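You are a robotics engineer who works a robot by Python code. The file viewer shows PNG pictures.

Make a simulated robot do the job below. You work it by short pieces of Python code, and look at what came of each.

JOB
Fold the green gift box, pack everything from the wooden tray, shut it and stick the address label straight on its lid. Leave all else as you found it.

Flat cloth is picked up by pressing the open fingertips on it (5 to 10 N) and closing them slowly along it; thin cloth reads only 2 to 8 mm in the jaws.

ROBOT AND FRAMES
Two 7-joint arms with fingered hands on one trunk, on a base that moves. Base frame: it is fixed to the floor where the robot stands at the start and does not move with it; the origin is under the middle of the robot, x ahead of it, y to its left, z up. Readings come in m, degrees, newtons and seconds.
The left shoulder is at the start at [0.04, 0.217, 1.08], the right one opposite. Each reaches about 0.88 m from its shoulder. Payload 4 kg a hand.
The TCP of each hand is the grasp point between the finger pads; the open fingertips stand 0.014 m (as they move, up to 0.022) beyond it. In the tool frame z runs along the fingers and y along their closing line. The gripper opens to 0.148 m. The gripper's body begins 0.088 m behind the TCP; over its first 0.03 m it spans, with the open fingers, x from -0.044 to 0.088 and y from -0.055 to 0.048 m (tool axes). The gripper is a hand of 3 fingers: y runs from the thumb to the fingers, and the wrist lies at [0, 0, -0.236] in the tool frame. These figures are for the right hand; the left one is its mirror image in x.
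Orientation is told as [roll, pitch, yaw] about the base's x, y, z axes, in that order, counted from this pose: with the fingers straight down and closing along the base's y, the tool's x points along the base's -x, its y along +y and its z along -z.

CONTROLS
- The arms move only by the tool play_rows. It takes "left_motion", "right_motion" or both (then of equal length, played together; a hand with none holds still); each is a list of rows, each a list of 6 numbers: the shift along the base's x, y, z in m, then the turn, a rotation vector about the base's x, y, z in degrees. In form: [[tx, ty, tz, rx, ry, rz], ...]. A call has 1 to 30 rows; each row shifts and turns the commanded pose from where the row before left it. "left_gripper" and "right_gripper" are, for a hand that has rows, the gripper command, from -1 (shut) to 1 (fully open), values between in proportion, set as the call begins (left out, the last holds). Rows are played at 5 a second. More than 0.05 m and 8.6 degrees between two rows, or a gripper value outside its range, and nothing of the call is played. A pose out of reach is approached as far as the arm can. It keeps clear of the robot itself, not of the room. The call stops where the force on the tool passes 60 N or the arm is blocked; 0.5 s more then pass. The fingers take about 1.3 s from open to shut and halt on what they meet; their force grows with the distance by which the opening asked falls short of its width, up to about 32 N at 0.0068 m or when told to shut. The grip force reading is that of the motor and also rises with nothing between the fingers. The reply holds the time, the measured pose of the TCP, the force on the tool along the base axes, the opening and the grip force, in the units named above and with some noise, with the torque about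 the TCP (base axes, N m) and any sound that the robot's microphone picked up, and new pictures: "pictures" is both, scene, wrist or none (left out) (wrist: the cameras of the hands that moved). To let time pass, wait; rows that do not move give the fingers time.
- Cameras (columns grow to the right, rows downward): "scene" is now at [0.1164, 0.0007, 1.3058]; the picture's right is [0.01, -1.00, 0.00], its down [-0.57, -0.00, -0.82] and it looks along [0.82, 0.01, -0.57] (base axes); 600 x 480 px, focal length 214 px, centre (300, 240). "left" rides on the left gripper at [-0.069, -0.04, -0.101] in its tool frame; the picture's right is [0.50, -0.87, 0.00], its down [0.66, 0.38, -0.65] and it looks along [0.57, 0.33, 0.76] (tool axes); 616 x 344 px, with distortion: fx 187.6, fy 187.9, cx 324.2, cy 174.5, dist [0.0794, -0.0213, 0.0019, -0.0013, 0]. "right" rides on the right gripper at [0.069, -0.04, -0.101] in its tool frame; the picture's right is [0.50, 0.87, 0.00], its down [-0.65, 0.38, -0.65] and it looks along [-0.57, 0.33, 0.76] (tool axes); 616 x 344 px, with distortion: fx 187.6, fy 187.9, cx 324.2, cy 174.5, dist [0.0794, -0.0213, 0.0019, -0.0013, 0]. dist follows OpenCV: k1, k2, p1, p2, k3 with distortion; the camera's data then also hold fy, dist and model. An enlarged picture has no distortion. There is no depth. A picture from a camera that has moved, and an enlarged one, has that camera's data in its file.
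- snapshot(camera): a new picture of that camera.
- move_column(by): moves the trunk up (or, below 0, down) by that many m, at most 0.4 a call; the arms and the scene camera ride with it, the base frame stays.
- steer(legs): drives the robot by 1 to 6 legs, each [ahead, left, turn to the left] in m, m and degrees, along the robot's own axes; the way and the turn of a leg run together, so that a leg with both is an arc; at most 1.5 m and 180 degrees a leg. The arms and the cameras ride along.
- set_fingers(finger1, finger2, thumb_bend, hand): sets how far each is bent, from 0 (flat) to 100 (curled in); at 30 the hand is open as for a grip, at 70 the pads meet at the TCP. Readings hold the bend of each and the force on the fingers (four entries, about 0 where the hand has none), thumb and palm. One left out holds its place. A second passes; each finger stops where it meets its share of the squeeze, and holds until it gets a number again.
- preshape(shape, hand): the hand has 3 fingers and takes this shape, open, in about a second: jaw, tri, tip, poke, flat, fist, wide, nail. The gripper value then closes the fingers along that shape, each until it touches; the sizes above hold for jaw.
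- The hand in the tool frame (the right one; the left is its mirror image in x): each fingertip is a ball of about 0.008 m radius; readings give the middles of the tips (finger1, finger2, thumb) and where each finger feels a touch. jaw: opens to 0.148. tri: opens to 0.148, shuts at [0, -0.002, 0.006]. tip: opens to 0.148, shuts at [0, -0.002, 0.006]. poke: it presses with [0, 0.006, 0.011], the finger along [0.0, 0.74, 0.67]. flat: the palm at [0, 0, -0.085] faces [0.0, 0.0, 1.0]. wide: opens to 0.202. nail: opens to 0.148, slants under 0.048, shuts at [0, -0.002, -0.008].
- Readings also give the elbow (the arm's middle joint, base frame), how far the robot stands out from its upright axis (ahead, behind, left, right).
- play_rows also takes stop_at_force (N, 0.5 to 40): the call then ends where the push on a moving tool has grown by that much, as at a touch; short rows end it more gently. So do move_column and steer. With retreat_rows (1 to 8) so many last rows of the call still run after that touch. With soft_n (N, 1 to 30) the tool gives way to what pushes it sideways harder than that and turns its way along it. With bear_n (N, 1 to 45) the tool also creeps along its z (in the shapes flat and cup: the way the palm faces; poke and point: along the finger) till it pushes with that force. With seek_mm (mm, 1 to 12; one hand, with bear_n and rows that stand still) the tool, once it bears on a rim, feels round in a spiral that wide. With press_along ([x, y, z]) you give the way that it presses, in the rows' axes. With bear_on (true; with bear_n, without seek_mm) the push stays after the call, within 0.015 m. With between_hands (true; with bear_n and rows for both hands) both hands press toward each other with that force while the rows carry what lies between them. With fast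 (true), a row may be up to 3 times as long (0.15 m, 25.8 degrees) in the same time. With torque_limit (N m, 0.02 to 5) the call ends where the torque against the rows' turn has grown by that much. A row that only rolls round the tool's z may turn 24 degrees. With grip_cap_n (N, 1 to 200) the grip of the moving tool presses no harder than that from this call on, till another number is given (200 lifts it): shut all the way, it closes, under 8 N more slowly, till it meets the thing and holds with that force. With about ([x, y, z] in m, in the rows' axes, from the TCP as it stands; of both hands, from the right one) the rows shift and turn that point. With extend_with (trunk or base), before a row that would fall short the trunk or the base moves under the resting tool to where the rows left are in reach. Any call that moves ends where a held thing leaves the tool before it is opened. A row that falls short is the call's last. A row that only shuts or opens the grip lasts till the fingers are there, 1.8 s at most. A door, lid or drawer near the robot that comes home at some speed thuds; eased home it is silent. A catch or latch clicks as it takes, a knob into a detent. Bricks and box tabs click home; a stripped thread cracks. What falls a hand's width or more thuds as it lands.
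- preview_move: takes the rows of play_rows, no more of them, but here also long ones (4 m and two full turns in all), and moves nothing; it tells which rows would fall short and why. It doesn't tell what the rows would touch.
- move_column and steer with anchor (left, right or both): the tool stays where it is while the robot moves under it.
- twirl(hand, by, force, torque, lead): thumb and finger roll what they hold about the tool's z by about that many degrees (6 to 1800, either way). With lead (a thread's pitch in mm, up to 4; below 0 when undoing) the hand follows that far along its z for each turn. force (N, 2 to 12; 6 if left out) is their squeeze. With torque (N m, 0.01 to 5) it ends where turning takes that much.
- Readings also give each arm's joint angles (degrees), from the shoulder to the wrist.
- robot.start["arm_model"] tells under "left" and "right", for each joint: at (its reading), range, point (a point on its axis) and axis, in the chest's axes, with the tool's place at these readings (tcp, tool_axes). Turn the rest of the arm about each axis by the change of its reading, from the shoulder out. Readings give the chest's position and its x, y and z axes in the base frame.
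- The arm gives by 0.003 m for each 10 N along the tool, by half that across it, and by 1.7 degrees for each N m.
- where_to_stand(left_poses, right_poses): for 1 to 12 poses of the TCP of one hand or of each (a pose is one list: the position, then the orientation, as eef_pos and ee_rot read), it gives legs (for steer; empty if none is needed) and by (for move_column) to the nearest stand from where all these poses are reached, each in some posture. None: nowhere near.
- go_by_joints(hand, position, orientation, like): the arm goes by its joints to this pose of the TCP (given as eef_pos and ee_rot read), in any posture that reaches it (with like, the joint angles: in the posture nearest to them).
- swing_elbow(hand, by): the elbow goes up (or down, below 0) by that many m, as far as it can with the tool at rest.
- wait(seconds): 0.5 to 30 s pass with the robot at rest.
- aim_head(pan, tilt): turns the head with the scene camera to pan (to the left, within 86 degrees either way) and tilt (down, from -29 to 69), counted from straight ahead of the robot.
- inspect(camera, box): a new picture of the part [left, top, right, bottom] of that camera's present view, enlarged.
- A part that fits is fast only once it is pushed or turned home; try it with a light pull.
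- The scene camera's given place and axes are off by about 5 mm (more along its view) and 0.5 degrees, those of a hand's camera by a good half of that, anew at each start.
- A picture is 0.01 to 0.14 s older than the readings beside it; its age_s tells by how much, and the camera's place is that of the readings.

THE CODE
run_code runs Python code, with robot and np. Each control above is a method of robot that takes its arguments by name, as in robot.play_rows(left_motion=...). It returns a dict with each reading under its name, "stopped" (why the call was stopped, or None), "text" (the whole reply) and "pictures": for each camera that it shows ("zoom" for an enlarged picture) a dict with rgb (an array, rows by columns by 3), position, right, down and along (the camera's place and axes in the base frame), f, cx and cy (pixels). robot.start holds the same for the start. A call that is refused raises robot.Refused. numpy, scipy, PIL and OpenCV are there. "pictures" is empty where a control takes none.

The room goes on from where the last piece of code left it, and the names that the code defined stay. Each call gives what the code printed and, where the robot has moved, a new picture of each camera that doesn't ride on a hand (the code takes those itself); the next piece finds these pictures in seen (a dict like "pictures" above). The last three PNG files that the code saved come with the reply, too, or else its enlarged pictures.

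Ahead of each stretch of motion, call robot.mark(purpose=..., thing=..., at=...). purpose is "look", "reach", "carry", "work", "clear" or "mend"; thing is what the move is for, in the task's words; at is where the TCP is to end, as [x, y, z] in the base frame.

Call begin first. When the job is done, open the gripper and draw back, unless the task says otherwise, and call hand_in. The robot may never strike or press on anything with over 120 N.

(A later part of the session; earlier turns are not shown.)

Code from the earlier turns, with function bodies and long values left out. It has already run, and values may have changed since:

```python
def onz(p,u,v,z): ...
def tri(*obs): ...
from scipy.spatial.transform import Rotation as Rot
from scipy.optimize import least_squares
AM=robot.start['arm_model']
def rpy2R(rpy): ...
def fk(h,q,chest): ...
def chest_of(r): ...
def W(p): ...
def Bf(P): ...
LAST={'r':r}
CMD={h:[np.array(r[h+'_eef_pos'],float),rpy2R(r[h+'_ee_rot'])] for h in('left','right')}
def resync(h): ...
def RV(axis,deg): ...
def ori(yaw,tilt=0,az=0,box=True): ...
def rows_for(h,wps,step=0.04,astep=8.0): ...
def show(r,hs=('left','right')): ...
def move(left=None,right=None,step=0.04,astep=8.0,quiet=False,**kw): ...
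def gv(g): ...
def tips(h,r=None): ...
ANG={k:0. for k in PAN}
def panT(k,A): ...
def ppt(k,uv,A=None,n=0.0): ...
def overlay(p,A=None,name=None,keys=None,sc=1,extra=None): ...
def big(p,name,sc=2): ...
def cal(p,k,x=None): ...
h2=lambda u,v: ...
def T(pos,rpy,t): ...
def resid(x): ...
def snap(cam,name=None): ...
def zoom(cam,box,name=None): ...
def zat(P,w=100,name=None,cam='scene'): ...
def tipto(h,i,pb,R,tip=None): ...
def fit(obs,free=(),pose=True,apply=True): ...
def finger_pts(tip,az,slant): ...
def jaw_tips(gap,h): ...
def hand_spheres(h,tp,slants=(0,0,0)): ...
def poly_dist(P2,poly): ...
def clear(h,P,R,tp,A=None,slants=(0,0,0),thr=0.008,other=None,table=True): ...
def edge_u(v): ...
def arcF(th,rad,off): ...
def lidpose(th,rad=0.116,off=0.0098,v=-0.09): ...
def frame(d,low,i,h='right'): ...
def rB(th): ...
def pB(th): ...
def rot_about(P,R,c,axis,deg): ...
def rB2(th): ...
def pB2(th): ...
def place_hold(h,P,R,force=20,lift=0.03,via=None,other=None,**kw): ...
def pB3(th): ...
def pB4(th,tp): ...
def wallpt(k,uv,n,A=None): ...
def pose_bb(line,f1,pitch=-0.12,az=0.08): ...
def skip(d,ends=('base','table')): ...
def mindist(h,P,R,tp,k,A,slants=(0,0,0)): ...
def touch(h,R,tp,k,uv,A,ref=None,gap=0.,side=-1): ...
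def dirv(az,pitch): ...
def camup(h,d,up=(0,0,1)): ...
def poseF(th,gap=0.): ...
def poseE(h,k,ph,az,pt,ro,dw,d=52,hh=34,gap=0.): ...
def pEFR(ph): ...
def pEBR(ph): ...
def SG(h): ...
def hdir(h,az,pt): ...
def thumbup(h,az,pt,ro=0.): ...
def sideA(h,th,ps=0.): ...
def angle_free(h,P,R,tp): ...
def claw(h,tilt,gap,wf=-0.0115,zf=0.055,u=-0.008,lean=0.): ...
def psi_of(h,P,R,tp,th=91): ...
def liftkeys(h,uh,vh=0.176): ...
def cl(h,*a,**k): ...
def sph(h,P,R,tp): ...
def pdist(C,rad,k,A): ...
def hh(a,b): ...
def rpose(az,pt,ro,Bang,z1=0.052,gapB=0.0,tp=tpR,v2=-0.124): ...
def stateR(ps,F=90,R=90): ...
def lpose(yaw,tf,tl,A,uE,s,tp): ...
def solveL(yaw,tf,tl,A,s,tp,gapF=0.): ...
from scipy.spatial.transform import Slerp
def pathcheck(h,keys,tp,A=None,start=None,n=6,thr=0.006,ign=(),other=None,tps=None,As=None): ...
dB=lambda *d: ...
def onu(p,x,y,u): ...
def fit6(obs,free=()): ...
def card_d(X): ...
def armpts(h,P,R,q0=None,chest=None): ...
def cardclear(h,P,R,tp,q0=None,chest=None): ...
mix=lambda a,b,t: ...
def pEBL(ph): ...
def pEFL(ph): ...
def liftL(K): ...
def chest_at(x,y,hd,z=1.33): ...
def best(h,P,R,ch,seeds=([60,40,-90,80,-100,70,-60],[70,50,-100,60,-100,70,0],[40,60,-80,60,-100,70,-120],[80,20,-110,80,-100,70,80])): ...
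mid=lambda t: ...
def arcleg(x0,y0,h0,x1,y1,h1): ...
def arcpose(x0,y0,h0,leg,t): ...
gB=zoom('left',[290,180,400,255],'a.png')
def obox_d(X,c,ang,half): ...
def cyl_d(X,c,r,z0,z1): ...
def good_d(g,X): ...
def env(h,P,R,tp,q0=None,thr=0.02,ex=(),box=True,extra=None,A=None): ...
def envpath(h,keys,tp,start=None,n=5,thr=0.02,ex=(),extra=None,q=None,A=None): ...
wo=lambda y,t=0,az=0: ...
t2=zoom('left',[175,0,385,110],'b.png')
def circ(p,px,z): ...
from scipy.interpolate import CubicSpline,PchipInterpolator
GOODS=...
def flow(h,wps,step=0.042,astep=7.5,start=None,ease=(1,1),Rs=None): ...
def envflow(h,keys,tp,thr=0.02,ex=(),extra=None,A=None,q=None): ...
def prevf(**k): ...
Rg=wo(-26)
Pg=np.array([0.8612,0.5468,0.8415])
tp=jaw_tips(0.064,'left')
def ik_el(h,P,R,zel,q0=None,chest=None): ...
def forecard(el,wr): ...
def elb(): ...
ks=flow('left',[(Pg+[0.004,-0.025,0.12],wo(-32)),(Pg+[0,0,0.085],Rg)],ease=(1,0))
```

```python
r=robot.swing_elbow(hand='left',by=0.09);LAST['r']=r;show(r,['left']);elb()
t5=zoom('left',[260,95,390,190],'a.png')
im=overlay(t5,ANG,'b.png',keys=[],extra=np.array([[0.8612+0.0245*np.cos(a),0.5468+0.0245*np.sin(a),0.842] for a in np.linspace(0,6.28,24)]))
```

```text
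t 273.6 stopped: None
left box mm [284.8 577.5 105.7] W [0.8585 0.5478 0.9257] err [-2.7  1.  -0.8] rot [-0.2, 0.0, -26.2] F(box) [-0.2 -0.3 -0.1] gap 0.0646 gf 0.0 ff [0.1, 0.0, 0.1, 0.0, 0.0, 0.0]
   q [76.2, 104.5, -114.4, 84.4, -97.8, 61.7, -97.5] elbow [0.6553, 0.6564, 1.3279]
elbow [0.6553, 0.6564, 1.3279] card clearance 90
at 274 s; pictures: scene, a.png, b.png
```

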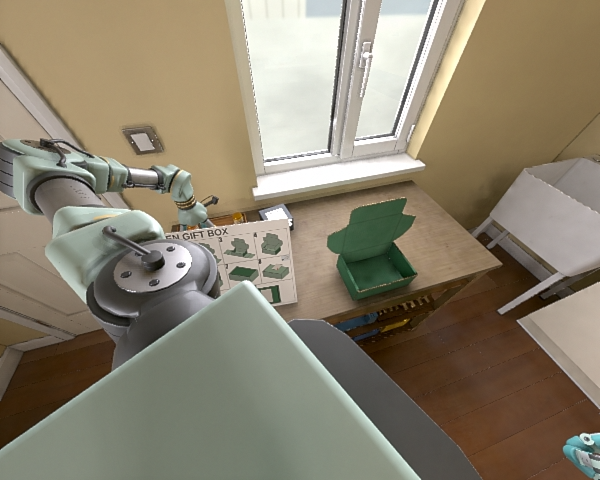

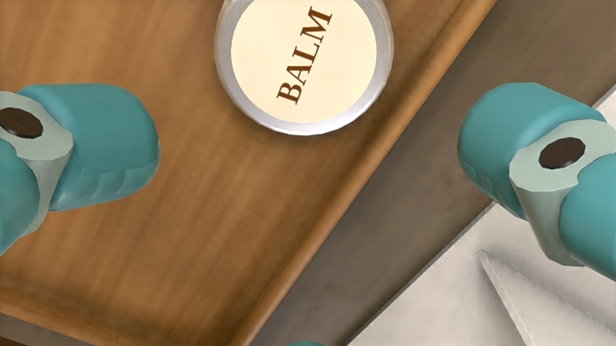

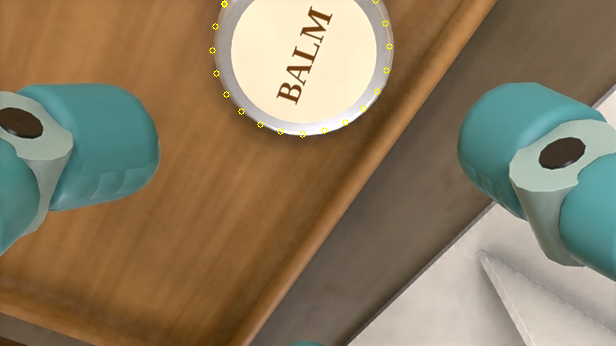

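```python
resync('left')
r=move(left=flow('left',[(Pg+[0,0,0.045],Rg),(Pg+[0,0,0.007],Rg)],step=0.03));elb()
resync('left')
r=move(left=[(Pg+[0,0,-0.004],Rg,3)],stop_at_force=2.5);elb();print(tips('left'))
```

```text
t 274.8 stopped: None
  > left joints allow a turn about the tool's z of: [70.0, -270.0]
left box mm [289.1 576.   29.3] W [0.8629 0.5466 0.8493] err [ 1.7 -0.2  0.8] rot [0.1, -0.1, -25.8] F(box) [ 0.5 -0.  -0.5] gap 0.0644 gf 0.1 ff [0.1, 0.0, 0.0, 0.0, 0.1, 0.0]
   q [72.5, 92.8, -130.8, 74.4, -75.8, 40.7, -98.7] elbow [0.6971, 0.6049, 1.3069]
elbow [0.6971, 0.6049, 1.3069] card clearance 58
t 276.2 stopped: stopped in row 3 (left hand): the force on the tool changed by as much as was asked; the commanded pose now lies on the row's line, as far along as the tool got
  > left joints allow a turn about the tool's z of: [70.0, -270.0]
  > stopped in row 3 (left hand): the force on the tool changed by as much as was asked; the commanded pose now lies on the row's line, as far along as the tool got
left box mm [288.8 578.4  20.8] W [0.8624 0.549  0.8408] err [0. 0. 0.] rot [0.2, 0.0, -25.8] F(box) [-0.4  0.   1.7] gap 0.0648 gf 0.0 ff [0.0, 0.7, 0.0, 0.0, 0.0, 0.1]
   q [71.2, 91.3, -132.3, 73.1, -71.8, 38.4, -100.0] elbow [0.6968, 0.5977, 1.3028]
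elbow [0.6968, 0.5977, 1.3028] card clearance 54
[[0.9016 0.5513 0.835 ]
 [0.8396 0.582  0.8352]
 [0.8455 0.5131 0.8351]]
at 276 s; pictures: scene
```

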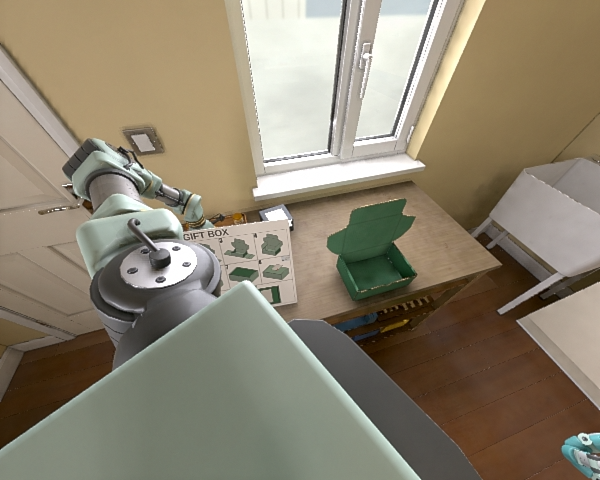

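```python
Pq=np.array([0.8613,0.5472,0.8418])
r=move(left=[(Pq,Rg,1),(Pq,Rg,4)],left_gripper=-1,grip_cap_n=12);print(tips('left'))
if 0.04<r['left_finger_gap']<0.055:
    robot.mark(purpose='carry',thing='balm tin',at=[float(x) for x in W([-0.026,0.038,0.02])])
    r=move(left=flow('left',[(Pq+[0,0,0.035],Rg),(Pq+[0.008,-0.02,0.11],Rg)],ease=(1,0)));elb()
big(snap('left'),'a.png')
```

```text
t 277.8 stopped: None
  > left joints allow a turn about the tool's z of: [70.0, -270.0]
left box mm [286.2 577.2  22.4] W [0.8599 0.5476 0.8424] err [-1.4  0.4  0.6] rot [0.0, -0.1, -26.2] F(box) [ 1.  -0.2  0.2] gap 0.046 gf 11.9 ff [10.2, 9.8, 0.0, 0.0, 10.0, 0.0]
   q [71.2, 91.3, -132.0, 73.3, -72.3, 38.6, -100.2] elbow [0.6968, 0.5977, 1.3028]
[[0.8912 0.549  0.8372]
 [0.8435 0.572  0.837 ]
 [0.8474 0.5217 0.8373]]
t 279.0 stopped: None
  > left joints allow a turn about the tool's z of: [70.0, -270.0]
left box mm [293.9 554.4 133.2] W [0.8695 0.5255 0.9532] err [ 0.2 -1.7  1.4] rot [0.0, 0.0, -26.2] F(box) [-0.9 -0.3 -0.3] gap 0.046 gf 12.2 ff [10.1, 9.9, 0.0, 0.1, 9.9, 0.1]
   q [68.3, 103.2, -103.6, 85.2, -98.8, 65.6, -96.4] elbow [0.6626, 0.6482, 1.3418]
elbow [0.6626, 0.6482, 1.3418] card clearance 115
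at 279 s; pictures: scene, a.png
```

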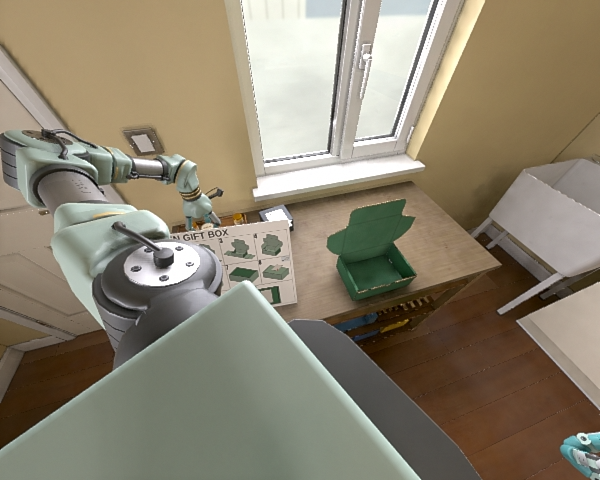

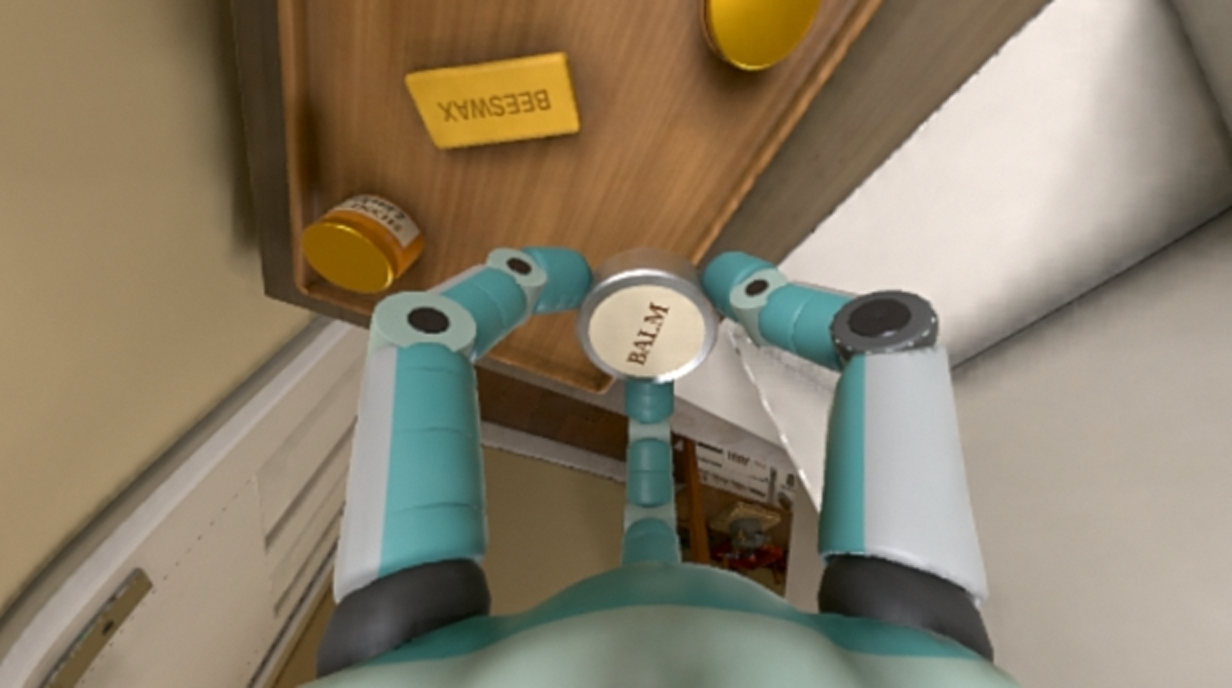

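```python
t6=zoom('left',[190,10,310,90],'a.png');t7=zoom('left',[135,85,235,160],'b.png')
GOODS.pop('tin');tp=np.array(LAST['r']['left_fingertips'])
Pp=W([-0.026,0.038,0.0185]);Rp=ori(-30)
ks=flow('left',[(np.array([0.85,0.41,1.07]),Rg),(np.array([0.74,0.21,1.13]),Rg),(np.array([0.612,0.085,1.07]),Rp),(Pp+[0,0.005,0.125],Rp),(Pp+[0,0,0.07],Rp),(Pp+[0,0,0.008],Rp)])
envflow('left',ks,tp,thr=0.03);prevf(left=ks)
```

```text
22 rows {'upper-card': (23, 20), 'f2tip-F': (29, 19), 'f22-Ls': (29, 19), 'f22-Li': (29, 19), 'f1tip-base': (10, 21), 'f21-F': (16, 21), 'f21-L': (19, 21), 'f21-Ls': (13, 20), 'f21-Li': (10, 21)} ik err 0.0 q end [53, 27, -72, 77, -151, 99, -39] q7 range -94 -37
every row is in reach
at 279 s; pictures: scene, a.png, b.png
```

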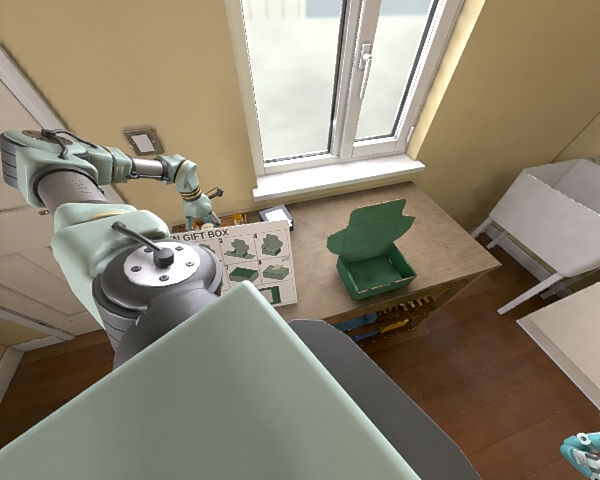

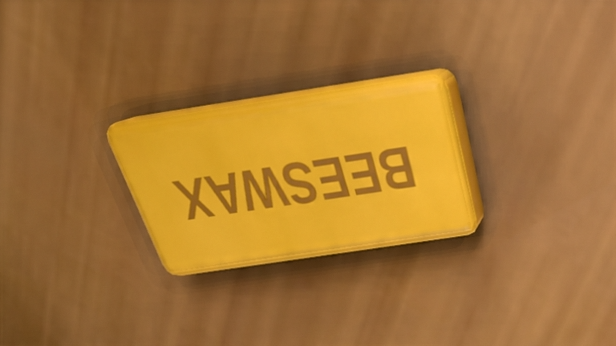

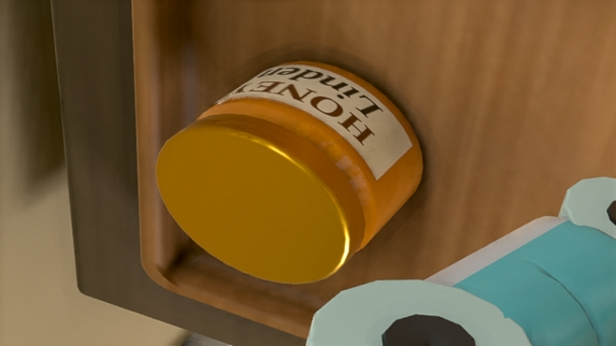

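```python
def armclear(h='left'):
    r=LAST['r'];q=r[h+'_joint angles'];pts=fk(h,q,chest_of(r))[2];seg=lambda a,b:np.array([a+(b-a)*t for t in np.linspace(0,1,15)])
    c=int(1000*min(card_d(seg(pts[1],pts[3])).min()-0.07,card_d(seg(pts[3],pts[5])).min()-0.06));print('elbow',r[h+'_elbow'],'arm-card',c);return c
i0=[i for i,k in enumerate(ks) if k[0][0]<0.62 and k[0][2]<0.96][0]
r=move(left=ks[:i0+1]);c=armclear()
z=zat(W([0,0,0.06]),110);overlay(z,ANG,'a.png',sc=2)
if c>55 and not r['stopped']:
    resync('left');r=move(left=flow('left',[(Pp+[0,0,0.06],Rp),(Pp+[0,0,0.008],Rp)],step=0.035,ease=(0,1)));armclear()
    resync('left');r=move(left=[(Pp+[0,0,-0.005],Rp,3)],stop_at_force=2.5);overlay(snap('left'),ANG,'b.png',sc=2)
```

```text
t 284.3 stopped: None
  > left joints allow a turn about the tool's z of: [150.0, -220.0]
left box mm [-23.7  35.8 108.9] W [ 0.5965 -0.0179  0.9289] err [ 2.4 -2.9 -0.6] rot [-0.2, 0.1, -25.3] F(box) [-1.  -0.6 -1.3] gap 0.0455 gf 12.1 ff [11.5, 9.9, 0.1, 0.1, 9.5, 0.0]
   q [63.6, 32.9, -76.7, 89.0, -145.7, 106.1, -35.7] elbow [0.6798, 0.2554, 1.1894]
elbow [0.6798, 0.2554, 1.1894] arm-card 44
at 284 s; pictures: scene, a.png
```

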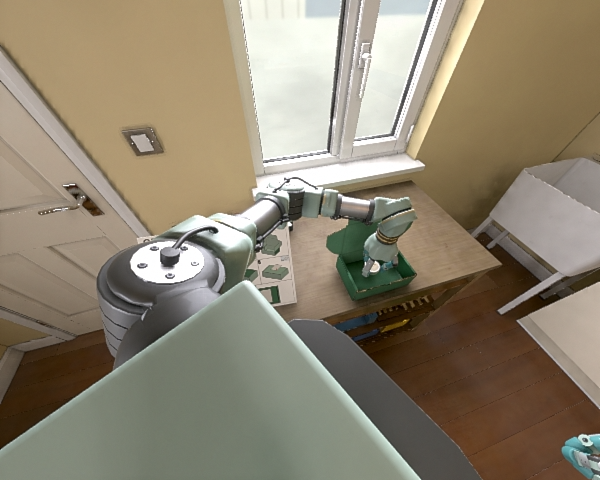

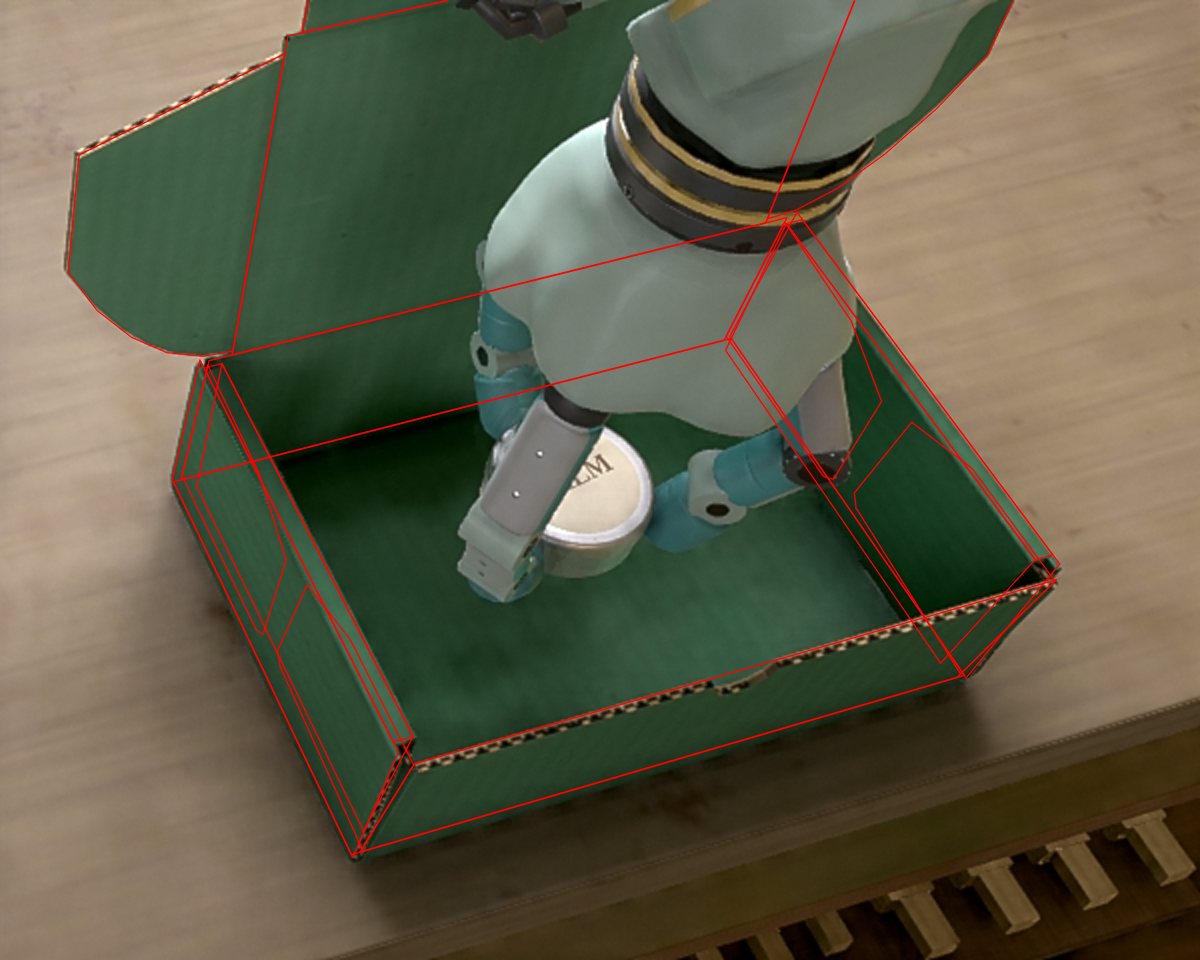

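```python
r=robot.swing_elbow(hand='left',by=0.12);LAST['r']=r;show(r,['left']);armclear()
resync('left');r=move(left=flow('left',[(Pp+[0,0,0.06],Rp),(Pp+[0,0,0.008],Rp)],step=0.035));armclear()
resync('left');r=move(left=[(Pp+[0,0,-0.005],Rp,3)],stop_at_force=2.5);overlay(snap('left'),ANG,'b.png',sc=2)
print('bar',[tri((t6,*a),(gB,*b)) for a,b in[((449,72),(279,169)),((476,228),(316,174)),((170,273),(298,227)),((110,126),(264,223))]])
for z in(0.836,0.839): 
    X=np.array([onz(t6,*p,z)[:2] for p in[(452,68),(480,232),(168,277),(105,122)]]);print(z,X.round(4).tolist(),X.mean(0).round(4),np.linalg.norm(X[0]-X[1]),np.linalg.norm(X[0]-X[3]),np.degrees(np.arctan2(*((X[3]+X[2]-X[0]-X[1])[::-1]))))
print(circ(t7,[(157,165),(230,127),(349,245),(290,284),(200,252)],0.867))
```

```text
t 286.1 stopped: None
left box mm [-23.8  35.9 108.7] W [ 0.5964 -0.0178  0.9287] err [ 2.3 -2.8 -0.8] rot [-0.1, 0.1, -25.3] F(box) [-0.2  0.7 -0.6] gap 0.0455 gf 12.5 ff [11.5, 9.8, 0.0, 0.1, 9.5, 0.0]
   q [89.7, 29.2, -121.1, 88.9, -108.7, 68.8, -15.2] elbow [0.6835, 0.2108, 1.3106]
elbow [0.6835, 0.2108, 1.3106] arm-card 161
t 287.2 stopped: None
  > left joints allow a turn about the tool's z of: [160.0, -220.0]
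left box mm [-26.7  40.1  26.5] W [ 0.5932 -0.0139  0.8465] err [-0.9  2.   0. ] rot [-0.1, 0.1, -25.4] F(box) [0.6 0.  0.2] gap 0.0455 gf 12.2 ff [11.5, 9.8, 0.0, 0.0, 9.5, 0.0]
   q [79.8, 26.1, -121.2, 80.6, -111.6, 62.4, -14.2] elbow [0.6673, 0.2041, 1.2526]
elbow [0.6673, 0.2041, 1.2526] arm-card 114
t 288.6 stopped: stopped in row 3 (left hand): the force on the tool changed by as much as was asked; the commanded pose now lies on the row's line, as far along as the tool got
  > left joints allow a turn about the tool's z of: [160.0, -220.0]
  > stopped in row 3 (left hand): the force on the tool changed by as much as was asked; the commanded pose now lies on the row's line, as far along as the tool got
left box mm [-26.4  38.8  18.1] W [ 0.5936 -0.0151  0.8381] err [0. 0. 0.] rot [0.1, 0.1, -25.3] F(box) [-0.1  0.2  1. ] gap 0.0451 gf 11.3 ff [11.5, 10.8, 0.1, 0.0, 9.7, 0.0]
   q [78.6, 25.3, -121.0, 78.6, -111.3, 61.9, -15.0] elbow [0.6645, 0.1978, 1.2428]
bar [(array([0.9384, 0.4927, 0.8363]), [0.0012, 0.0012]), (array([0.92  , 0.5156, 0.8367]), [0.0005, 0.0005]), (array([0.9745, 0.5651, 0.8372]), [0.0012, 0.0012]), (array([0.9928, 0.5423, 0.8374]), [0.0009, 0.0009])]
0.836 [[0.9372, 0.4925], [0.9185, 0.5163], [0.976, 0.5661], [0.9951, 0.5422]] [0.9567 0.5293] 0.03032427043456097 0.07636495488911811 40.77672243110574
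0.839 [[0.9369, 0.492], [0.9184, 0.5156], [0.9752, 0.5647], [0.9941, 0.5411]] [0.9561 0.5283] 0.02991270613763354 0.07532852141459608 40.77672243110568
(array([0.9924, 0.6345]), np.float64(0.0414))
at 289 s; pictures: scene, b.png
```

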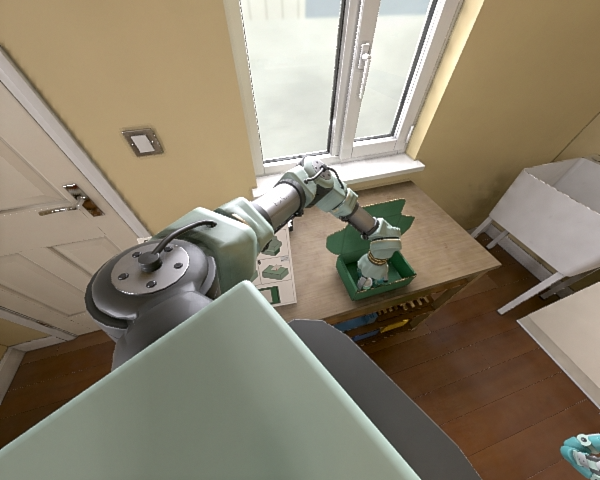

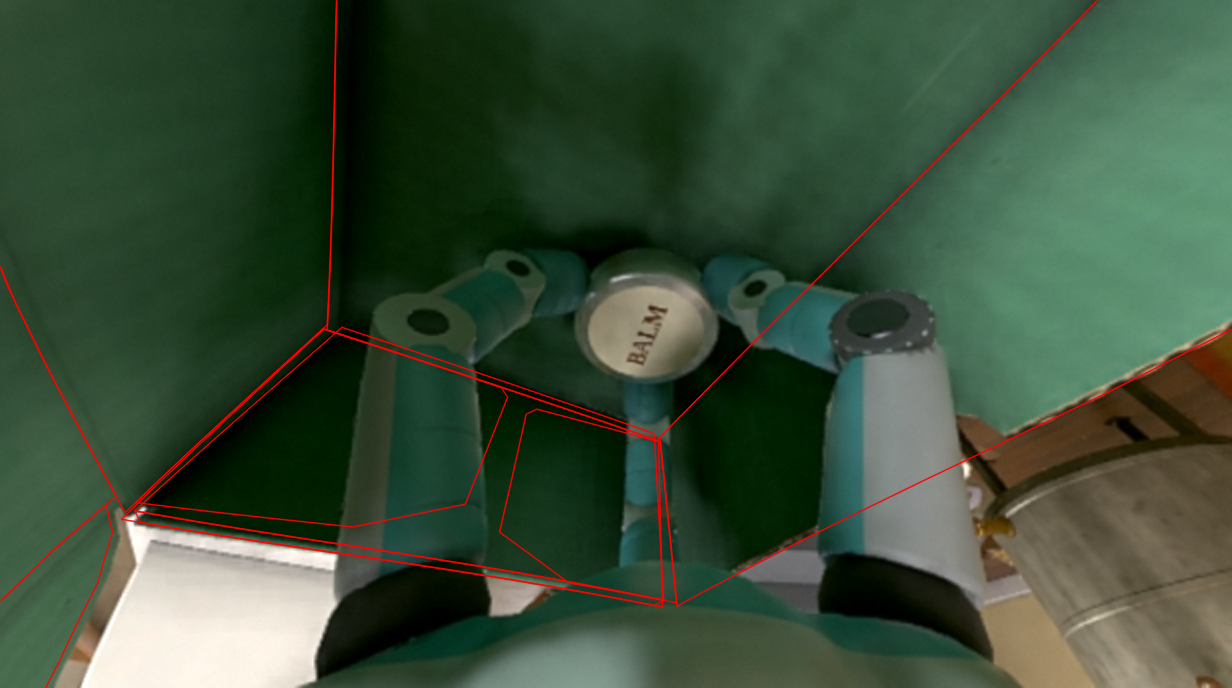

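```python
GOODS['tinB']=dict(c=list(CMD['left'][0][:2]),r=0.0245,z=(0.822,0.84));GOODS['bar'].update(c=[0.9565,0.529],half=[0.038,0.0152],a=40.8);GOODS['Linden']['c']=[0.992,0.634]
Pl,Rl=CMD['left'];tp=jaw_tips(0.058,'left')
Rg=wo(40.8);Pg=np.array([0.9565,0.529,0.8415])+Rg[:,1]*0.0085
ks=[(Pl+[0,0,0.001],Rl,2)]+flow('left',[(Pl+[0,0,0.05],Rl),(Pl+[0,0.004,0.12],Rl),(np.array([0.612,0.085,1.07]),wo(-22)),(np.array([0.75,0.22,1.13]),wo(0)),(np.array([0.89,0.42,1.06]),wo(26)),(Pg+[-0.003,-0.008,0.10],Rg)],start=(Pl+[0,0,0.001],Rl))
envflow('left',ks+[(Pg+[0,0,0.05],Rg),(Pg,Rg)],tp,thr=0.025);prevf(left=ks+[(Pg,Rg)])
robot.mark(purpose='clear',thing='balm tin',at=[float(x) for x in Pl+[0,0,0.12]])
r=move(left=ks[:6],left_gripper=gv(0.058),quiet=True)
robot.mark(purpose='reach',thing='beeswax bar',at=[float(x) for x in Pg])
r=move(left=ks[6:]);armclear()
zb=zat(W([0,0,0.04]),100,'a.png');t8=snap('left');g=GOODS['bar'];cs=np.array([[*g['c'],0.837]])+np.array([[sx*0.038,sy*0.0152,0] for sx in(-1,1) for sy in(-1,1)])@RV([0,0,1],40.8).T
overlay(t8,ANG,'b.png',keys=[],sc=2,extra=cs)
```

```text
26 rows {'thtip-tinB': (4, 0), 'thtip-base': (2, 0), 'th1-F': (12, 0), 'f21-L': (14, 0), 'f21-Ls': (8, 1), 'f21-Li': (5, 0), 'f11-Linden': (23, 25), 'f2tip-bar': (3, 25)} ik err 0.0 q end [55, 72, -132, 32, -34, 58, -70] q7 range -70 -11
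every row is in reach
t 295.6 stopped: None
  > left joints allow a turn about the tool's z of: [120.0, -220.0]
left box mm [373.7 551.5 122.7] W [0.9493 0.5293 0.9427] err [1.4 1.9 1.2] rot [0.1, -0.4, 41.1] F(box) [ 0.1  1.1 -0.2] gap 0.0582 gf 0.1 ff [0.0, 0.0, 0.0, 0.0, 0.0, 0.0]
   q [102.4, 90.8, -139.1, 57.1, -87.8, 69.9, -48.3] elbow [0.7074, 0.587, 1.3092]
elbow [0.7074, 0.587, 1.3092] arm-card 130
at 296 s; pictures: scene, a.png, b.png
```

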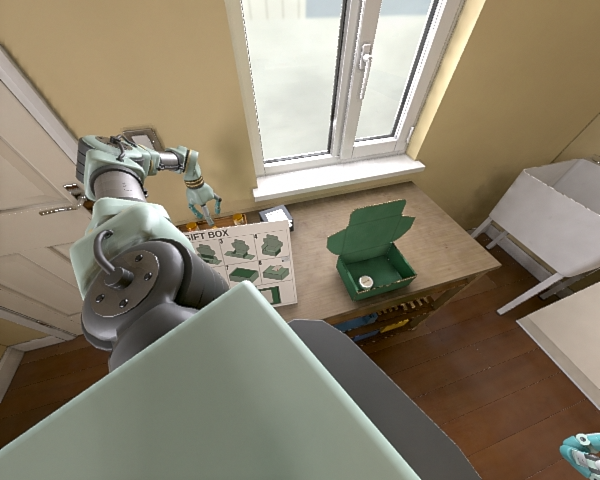

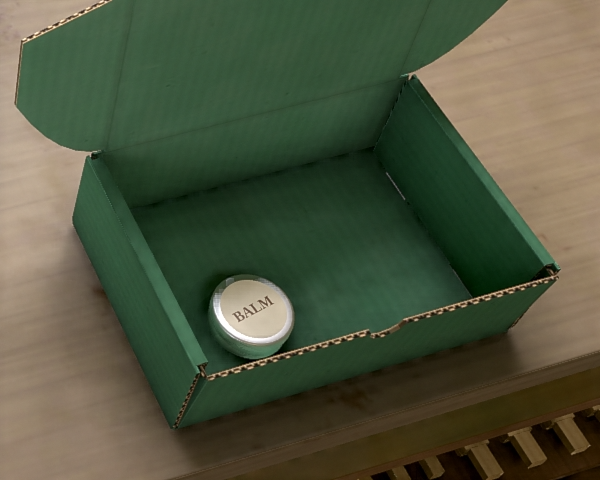

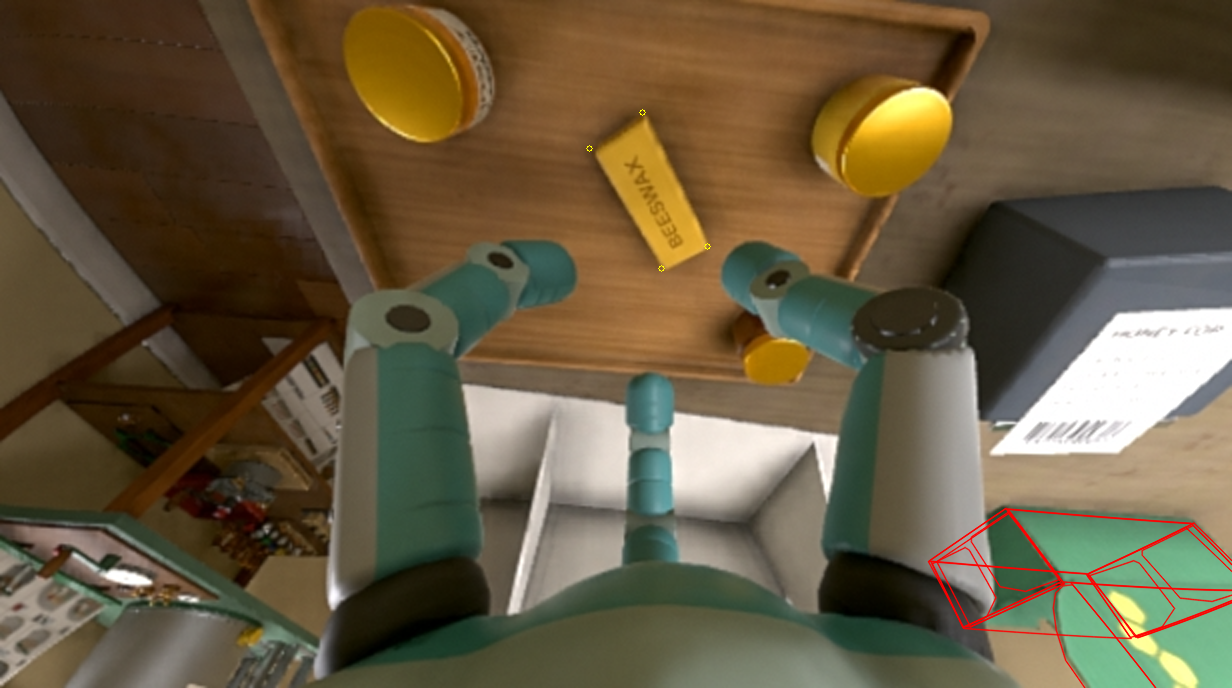

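```python
t9=zoom('left',[270,45,390,145],'a.png');t10=zoom('left',[160,0,260,80],'b.png');t11=zoom('left',[390,25,490,110],'c.png');t12=zoom('left',[480,140,616,240])
```

```text
at 296 s; pictures: a.png, b.png, c.png
```

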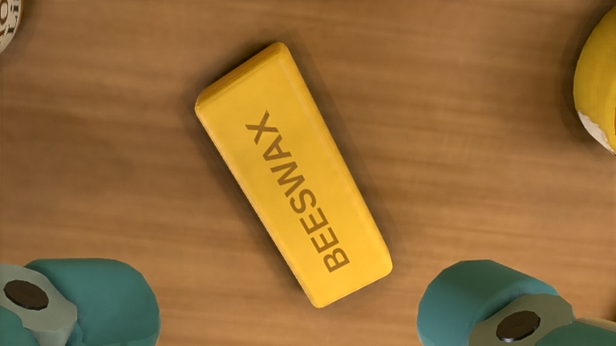

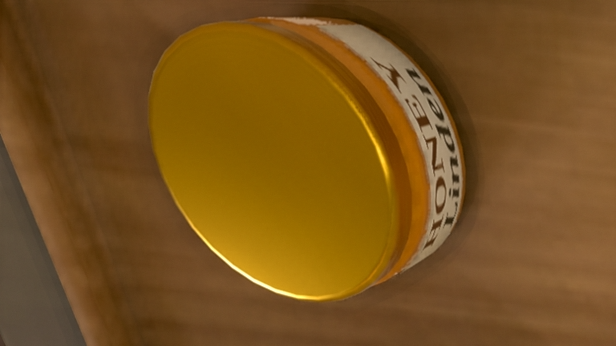

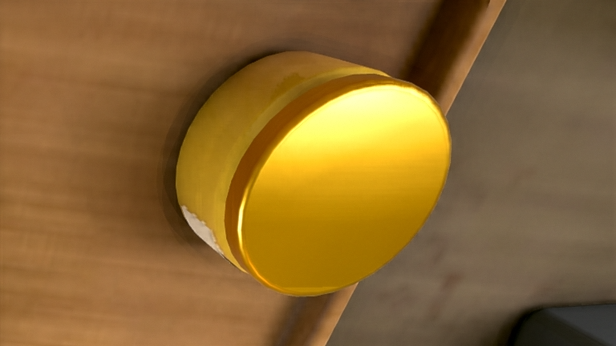

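```python
X=[tri((t6,*a),(t9,*b)) for a,b in[((449,72),(391,268)),((476,228),(319,305)),((170,273),(198,107)),((110,126),(281,47))]]
for x in X: print(x)
X=np.array([x[0] for x in X]);cb=X.mean(0);ab=np.degrees(np.arctan2(*((X[3]+X[2]-X[0]-X[1])[1::-1])));print(cb,ab)
print('Linden',tri((t10,272,163),(t7,253,205)),circ(t10,[(148,105),(225,22),(393,190),(320,301),(205,242)],0.866))
print('Acacia',tri((t11,345,188),(t2,103,96)),circ(t11,[(238,225),(385,82),(451,150),(305,296),(410,243)],0.866))
Rg=wo(ab);Pg=np.array([cb[0],cb[1],0.8415])+Rg[:,1]*0.0085
resync('left')
r=move(left=flow('left',[(Pg+[0,0,0.045],Rg),(Pg+[0,0,0.007],Rg)],step=0.03));armclear()
resync('left')
r=move(left=[(Pg+[0,0,-0.004],Rg,3)],stop_at_force=2.5);print(tips('left'));big(snap('left'),'a.png')
```

```text
(array([0.9374, 0.4928, 0.8383]), [0.0004, 0.0004])
(array([0.9202, 0.514 , 0.8406]), [0.0011, 0.0011])
(array([0.9745, 0.561 , 0.8427]), [0.0009, 0.0009])
(array([0.993 , 0.5406, 0.8398]), [0.0005, 0.0005])
[0.9563 0.5271 0.8403] 40.77844860046187
Linden (array([0.9922, 0.6317, 0.8682]), [0.0, 0.0]) (array([0.9903, 0.6324]), np.float64(0.0406))
Acacia (array([1.0083, 0.4367, 0.8689]), [0.0003, 0.0003]) (array([1.0064, 0.4344]), np.float64(0.0406))
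t 298.0 stopped: None
  > left joints allow a turn about the tool's z of: [110.0, -240.0]
left box mm [373.4 552.6  27.8] W [0.9489 0.5304 0.8478] err [-1.8 -3.1 -0.7] rot [-0.3, 0.0, 40.6] F(box) [ 0.4 -0.1 -0.4] gap 0.0582 gf 0.1 ff [0.1, 0.1, 0.1, 0.1, 0.1, 0.1]
   q [61.2, 76.4, -130.1, 40.6, -44.3, 54.1, -63.5] elbow [0.7247, 0.5196, 1.2582]
elbow [0.7247, 0.5196, 1.2582] arm-card 78
t 299.3 stopped: stopped in row 3 (left hand): the force on the tool changed by as much as was asked; the commanded pose now lies on the row's line, as far along as the tool got
  > left joints allow a turn about the tool's z of: [110.0, -240.0]
  > stopped in row 3 (left hand): the force on the tool changed by as much as was asked; the commanded pose now lies on the row's line, as far along as the tool got
left box mm [373.8 557.3  21.2] W [0.9489 0.5351 0.8412] err [0. 0. 0.] rot [0.3, 0.3, 40.7] F(box) [-0.3 -0.5  1.6] gap 0.0589 gf 0.1 ff [2.4, 0.0, 0.0, 0.0, 0.0, 0.0]
   q [56.8, 74.2, -128.6, 35.8, -40.8, 56.5, -66.8] elbow [0.7225, 0.5163, 1.2445]
[[0.9604 0.5694 0.835 ]
 [0.9133 0.5283 0.8361]
 [0.9732 0.5072 0.8348]]
at 299 s; pictures: scene, a.png
```

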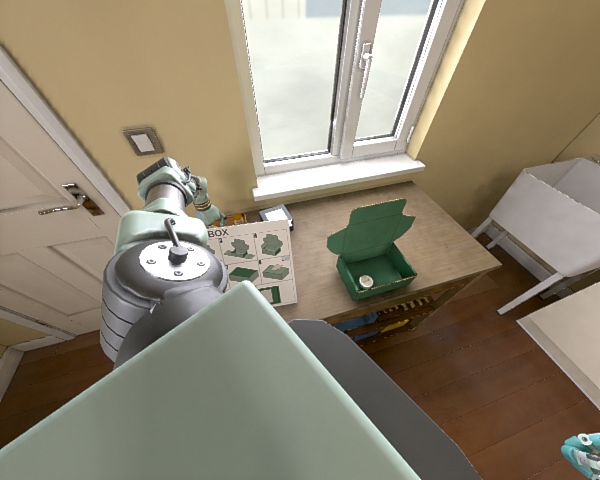

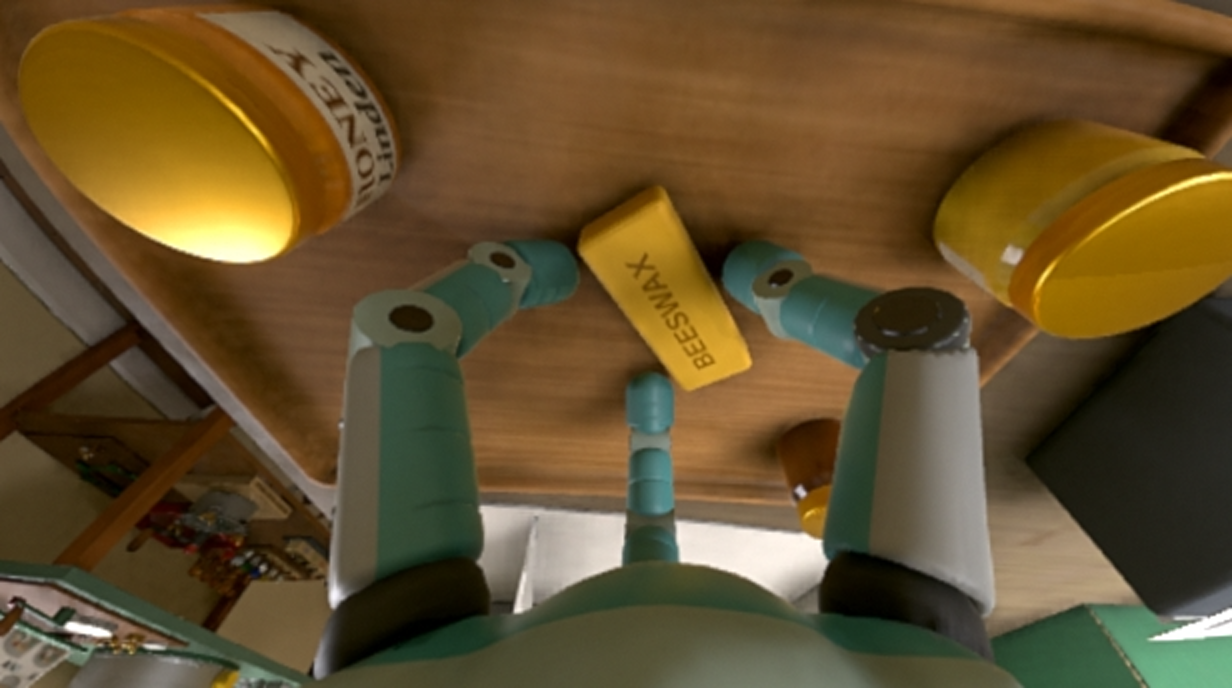

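```python
Pq=np.array([0.9505,0.5338,0.8422])
r=move(left=[(Pq,Rg,1),(Pq,Rg,4)],left_gripper=-1,grip_cap_n=12);print(tips('left'))
tp=np.array(r['left_fingertips']);GOODS.pop('bar',None)
Pp=W([-0.0325,-0.036,0.0185]);Rp=ori(90)
ks=flow('left',[(Pq+[0,0,0.04],Rg),(Pq+[-0.01,-0.015,0.115],Rg),(np.array([0.86,0.40,1.07]),wo(52)),(np.array([0.74,0.21,1.13]),wo(68)),(np.array([0.612,0.06,1.08]),wo(88)),(Pp+[0,0.015,0.125],Rp),(Pp+[0,0,0.07],Rp),(Pp+[0,0,0.008],Rp)])
envflow('left',ks,tp,thr=0.025);prevf(left=ks)
if 0.03<r['left_finger_gap']<0.052:
    robot.mark(purpose='carry',thing='beeswax bar',at=[float(x) for x in Pp])
    r=move(left=ks[:4]);armclear()
big(snap('left'),'a.png')
```

```text
t 300.9 stopped: None
  > left joints allow a turn about the tool's z of: [110.0, -240.0]
left box mm [374.3 554.4  22. ] W [0.9496 0.5322 0.842 ] err [-0.9 -1.6 -0.2] rot [0.0, 0.0, 40.7] F(box) [ 0.5 -0.5 -0.1] gap 0.0383 gf 12.2 ff [4.7, 4.7, 0.1, 0.0, 9.4, 0.0]
   q [57.2, 74.4, -128.7, 36.5, -41.0, 55.7, -66.2] elbow [0.726, 0.5133, 1.2475]
[[0.9533 0.552  0.838 ]
 [0.9296 0.5304 0.8376]
 [0.9683 0.5107 0.8357]]
26 rows {'thtip-base': (9, 25), 'f11-F': (13, 25), 'f21-Rs': (23, 24), 'f21-Ri': (20, 25)} ik err 0.0 q end [63, 16, -82, 54, -138, 89, 77] q7 range -62 82
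every row is in reach
t 302.4 stopped: None
  > left joints allow a turn about the tool's z of: [130.0, -210.0]
left box mm [359.5 531.2 153.4] W [0.9368 0.5079 0.9734] err [ 1.5 -3.2 -0.5] rot [-0.3, -0.4, 42.4] F(box) [-0.5  0.3 -0.5] gap 0.036 gf 12.3 ff [5.9, 5.5, 0.0, 0.0, 11.3, 0.0]
   q [89.2, 95.4, -114.6, 67.4, -102.0, 78.2, -40.5] elbow [0.693, 0.6084, 1.3176]
elbow [0.693, 0.6084, 1.3176] arm-card 138
at 302 s; pictures: scene, a.png
```

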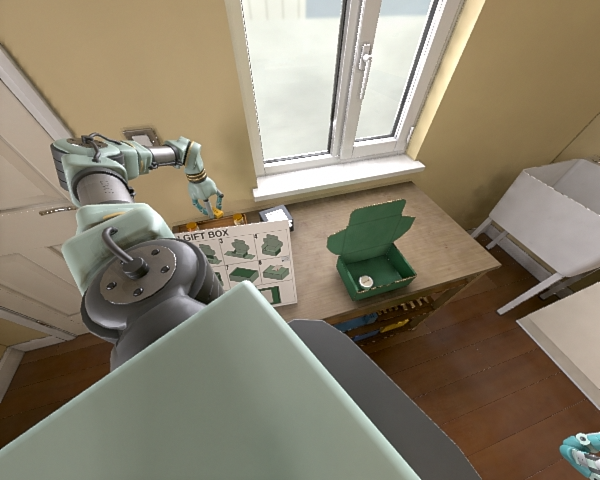

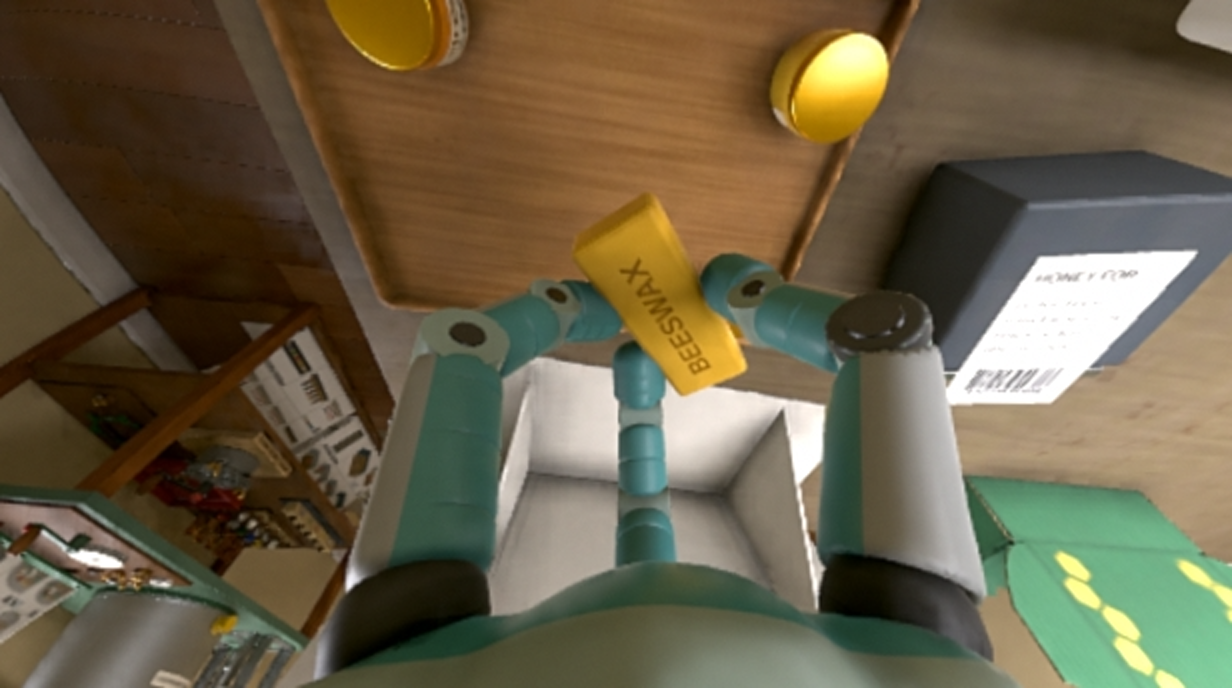

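```python
i0=[i for i,k in enumerate(ks) if k[0][0]<0.62 and k[0][2]<0.96][0]
r=move(left=ks[4:i0+1]);c=armclear()
big(snap('left'),'a.png')
if c>70 and not r['stopped']:
    resync('left');r=move(left=flow('left',[(Pp+[0,0,0.06],Rp),(Pp+[0,0,0.010],Rp)],step=0.035,ease=(0,1)));armclear()
    resync('left');r=move(left=[(Pp+[0,0,-0.005],Rp,3)],stop_at_force=2.5);overlay(snap('left'),ANG,'b.png',sc=2)
```

```text
t 307.4 stopped: None
  > left joints allow a turn about the tool's z of: [260.0, -100.0]
left box mm [-34.4 -32.6 109.1] W [ 0.5916 -0.087   0.9291] err [-2.2  0.3 -0.9] rot [-0.3, -0.1, 94.7] F(box) [-0.3  1.  -0.7] gap 0.0361 gf 11.9 ff [6.2, 5.7, 0.0, 0.0, 11.9, 0.0]
   q [69.5, 22.0, -82.2, 70.1, -139.2, 100.5, 80.8] elbow [0.642, 0.1915, 1.2089]
elbow [0.642, 0.1915, 1.2089] arm-card 88
t 308.6 stopped: None
  > left joints allow a turn about the tool's z of: [260.0, -100.0]
left box mm [-30.6 -36.1  29. ] W [ 0.5957 -0.0901  0.849 ] err [1.9 0.1 0.5] rot [-0.3, -0.2, 94.8] F(box) [-0.6  0.1 -0.1] gap 0.0361 gf 12.1 ff [6.3, 5.7, 0.1, 0.0, 12.0, 0.0]
   q [62.6, 17.0, -81.4, 56.8, -139.3, 90.7, 77.7] elbow [0.6124, 0.1801, 1.1644]
elbow [0.6124, 0.1801, 1.1644] arm-card 83
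t 309.9 stopped: stopped in row 3 (left hand): the force on the tool changed by as much as was asked; the commanded pose now lies on the row's line, as far along as the tool got
  > left joints allow a turn about the tool's z of: [260.0, -100.0]
  > stopped in row 3 (left hand): the force on the tool changed by as much as was asked; the commanded pose now lies on the row's line, as far along as the tool got
left box mm [-31.  -38.   18.4] W [ 0.5955 -0.0921  0.8384] err [0. 0. 0.] rot [0.3, 0.0, 95.3] F(box) [-0.2  0.3  0.3] gap 0.0362 gf 11.8 ff [6.8, 5.7, 0.0, 0.0, 12.4, 0.0]
   q [61.6, 16.2, -80.8, 54.4, -138.9, 88.9, 77.4] elbow [0.606, 0.1805, 1.161]
at 310 s; pictures: scene, a.png, b.png
```

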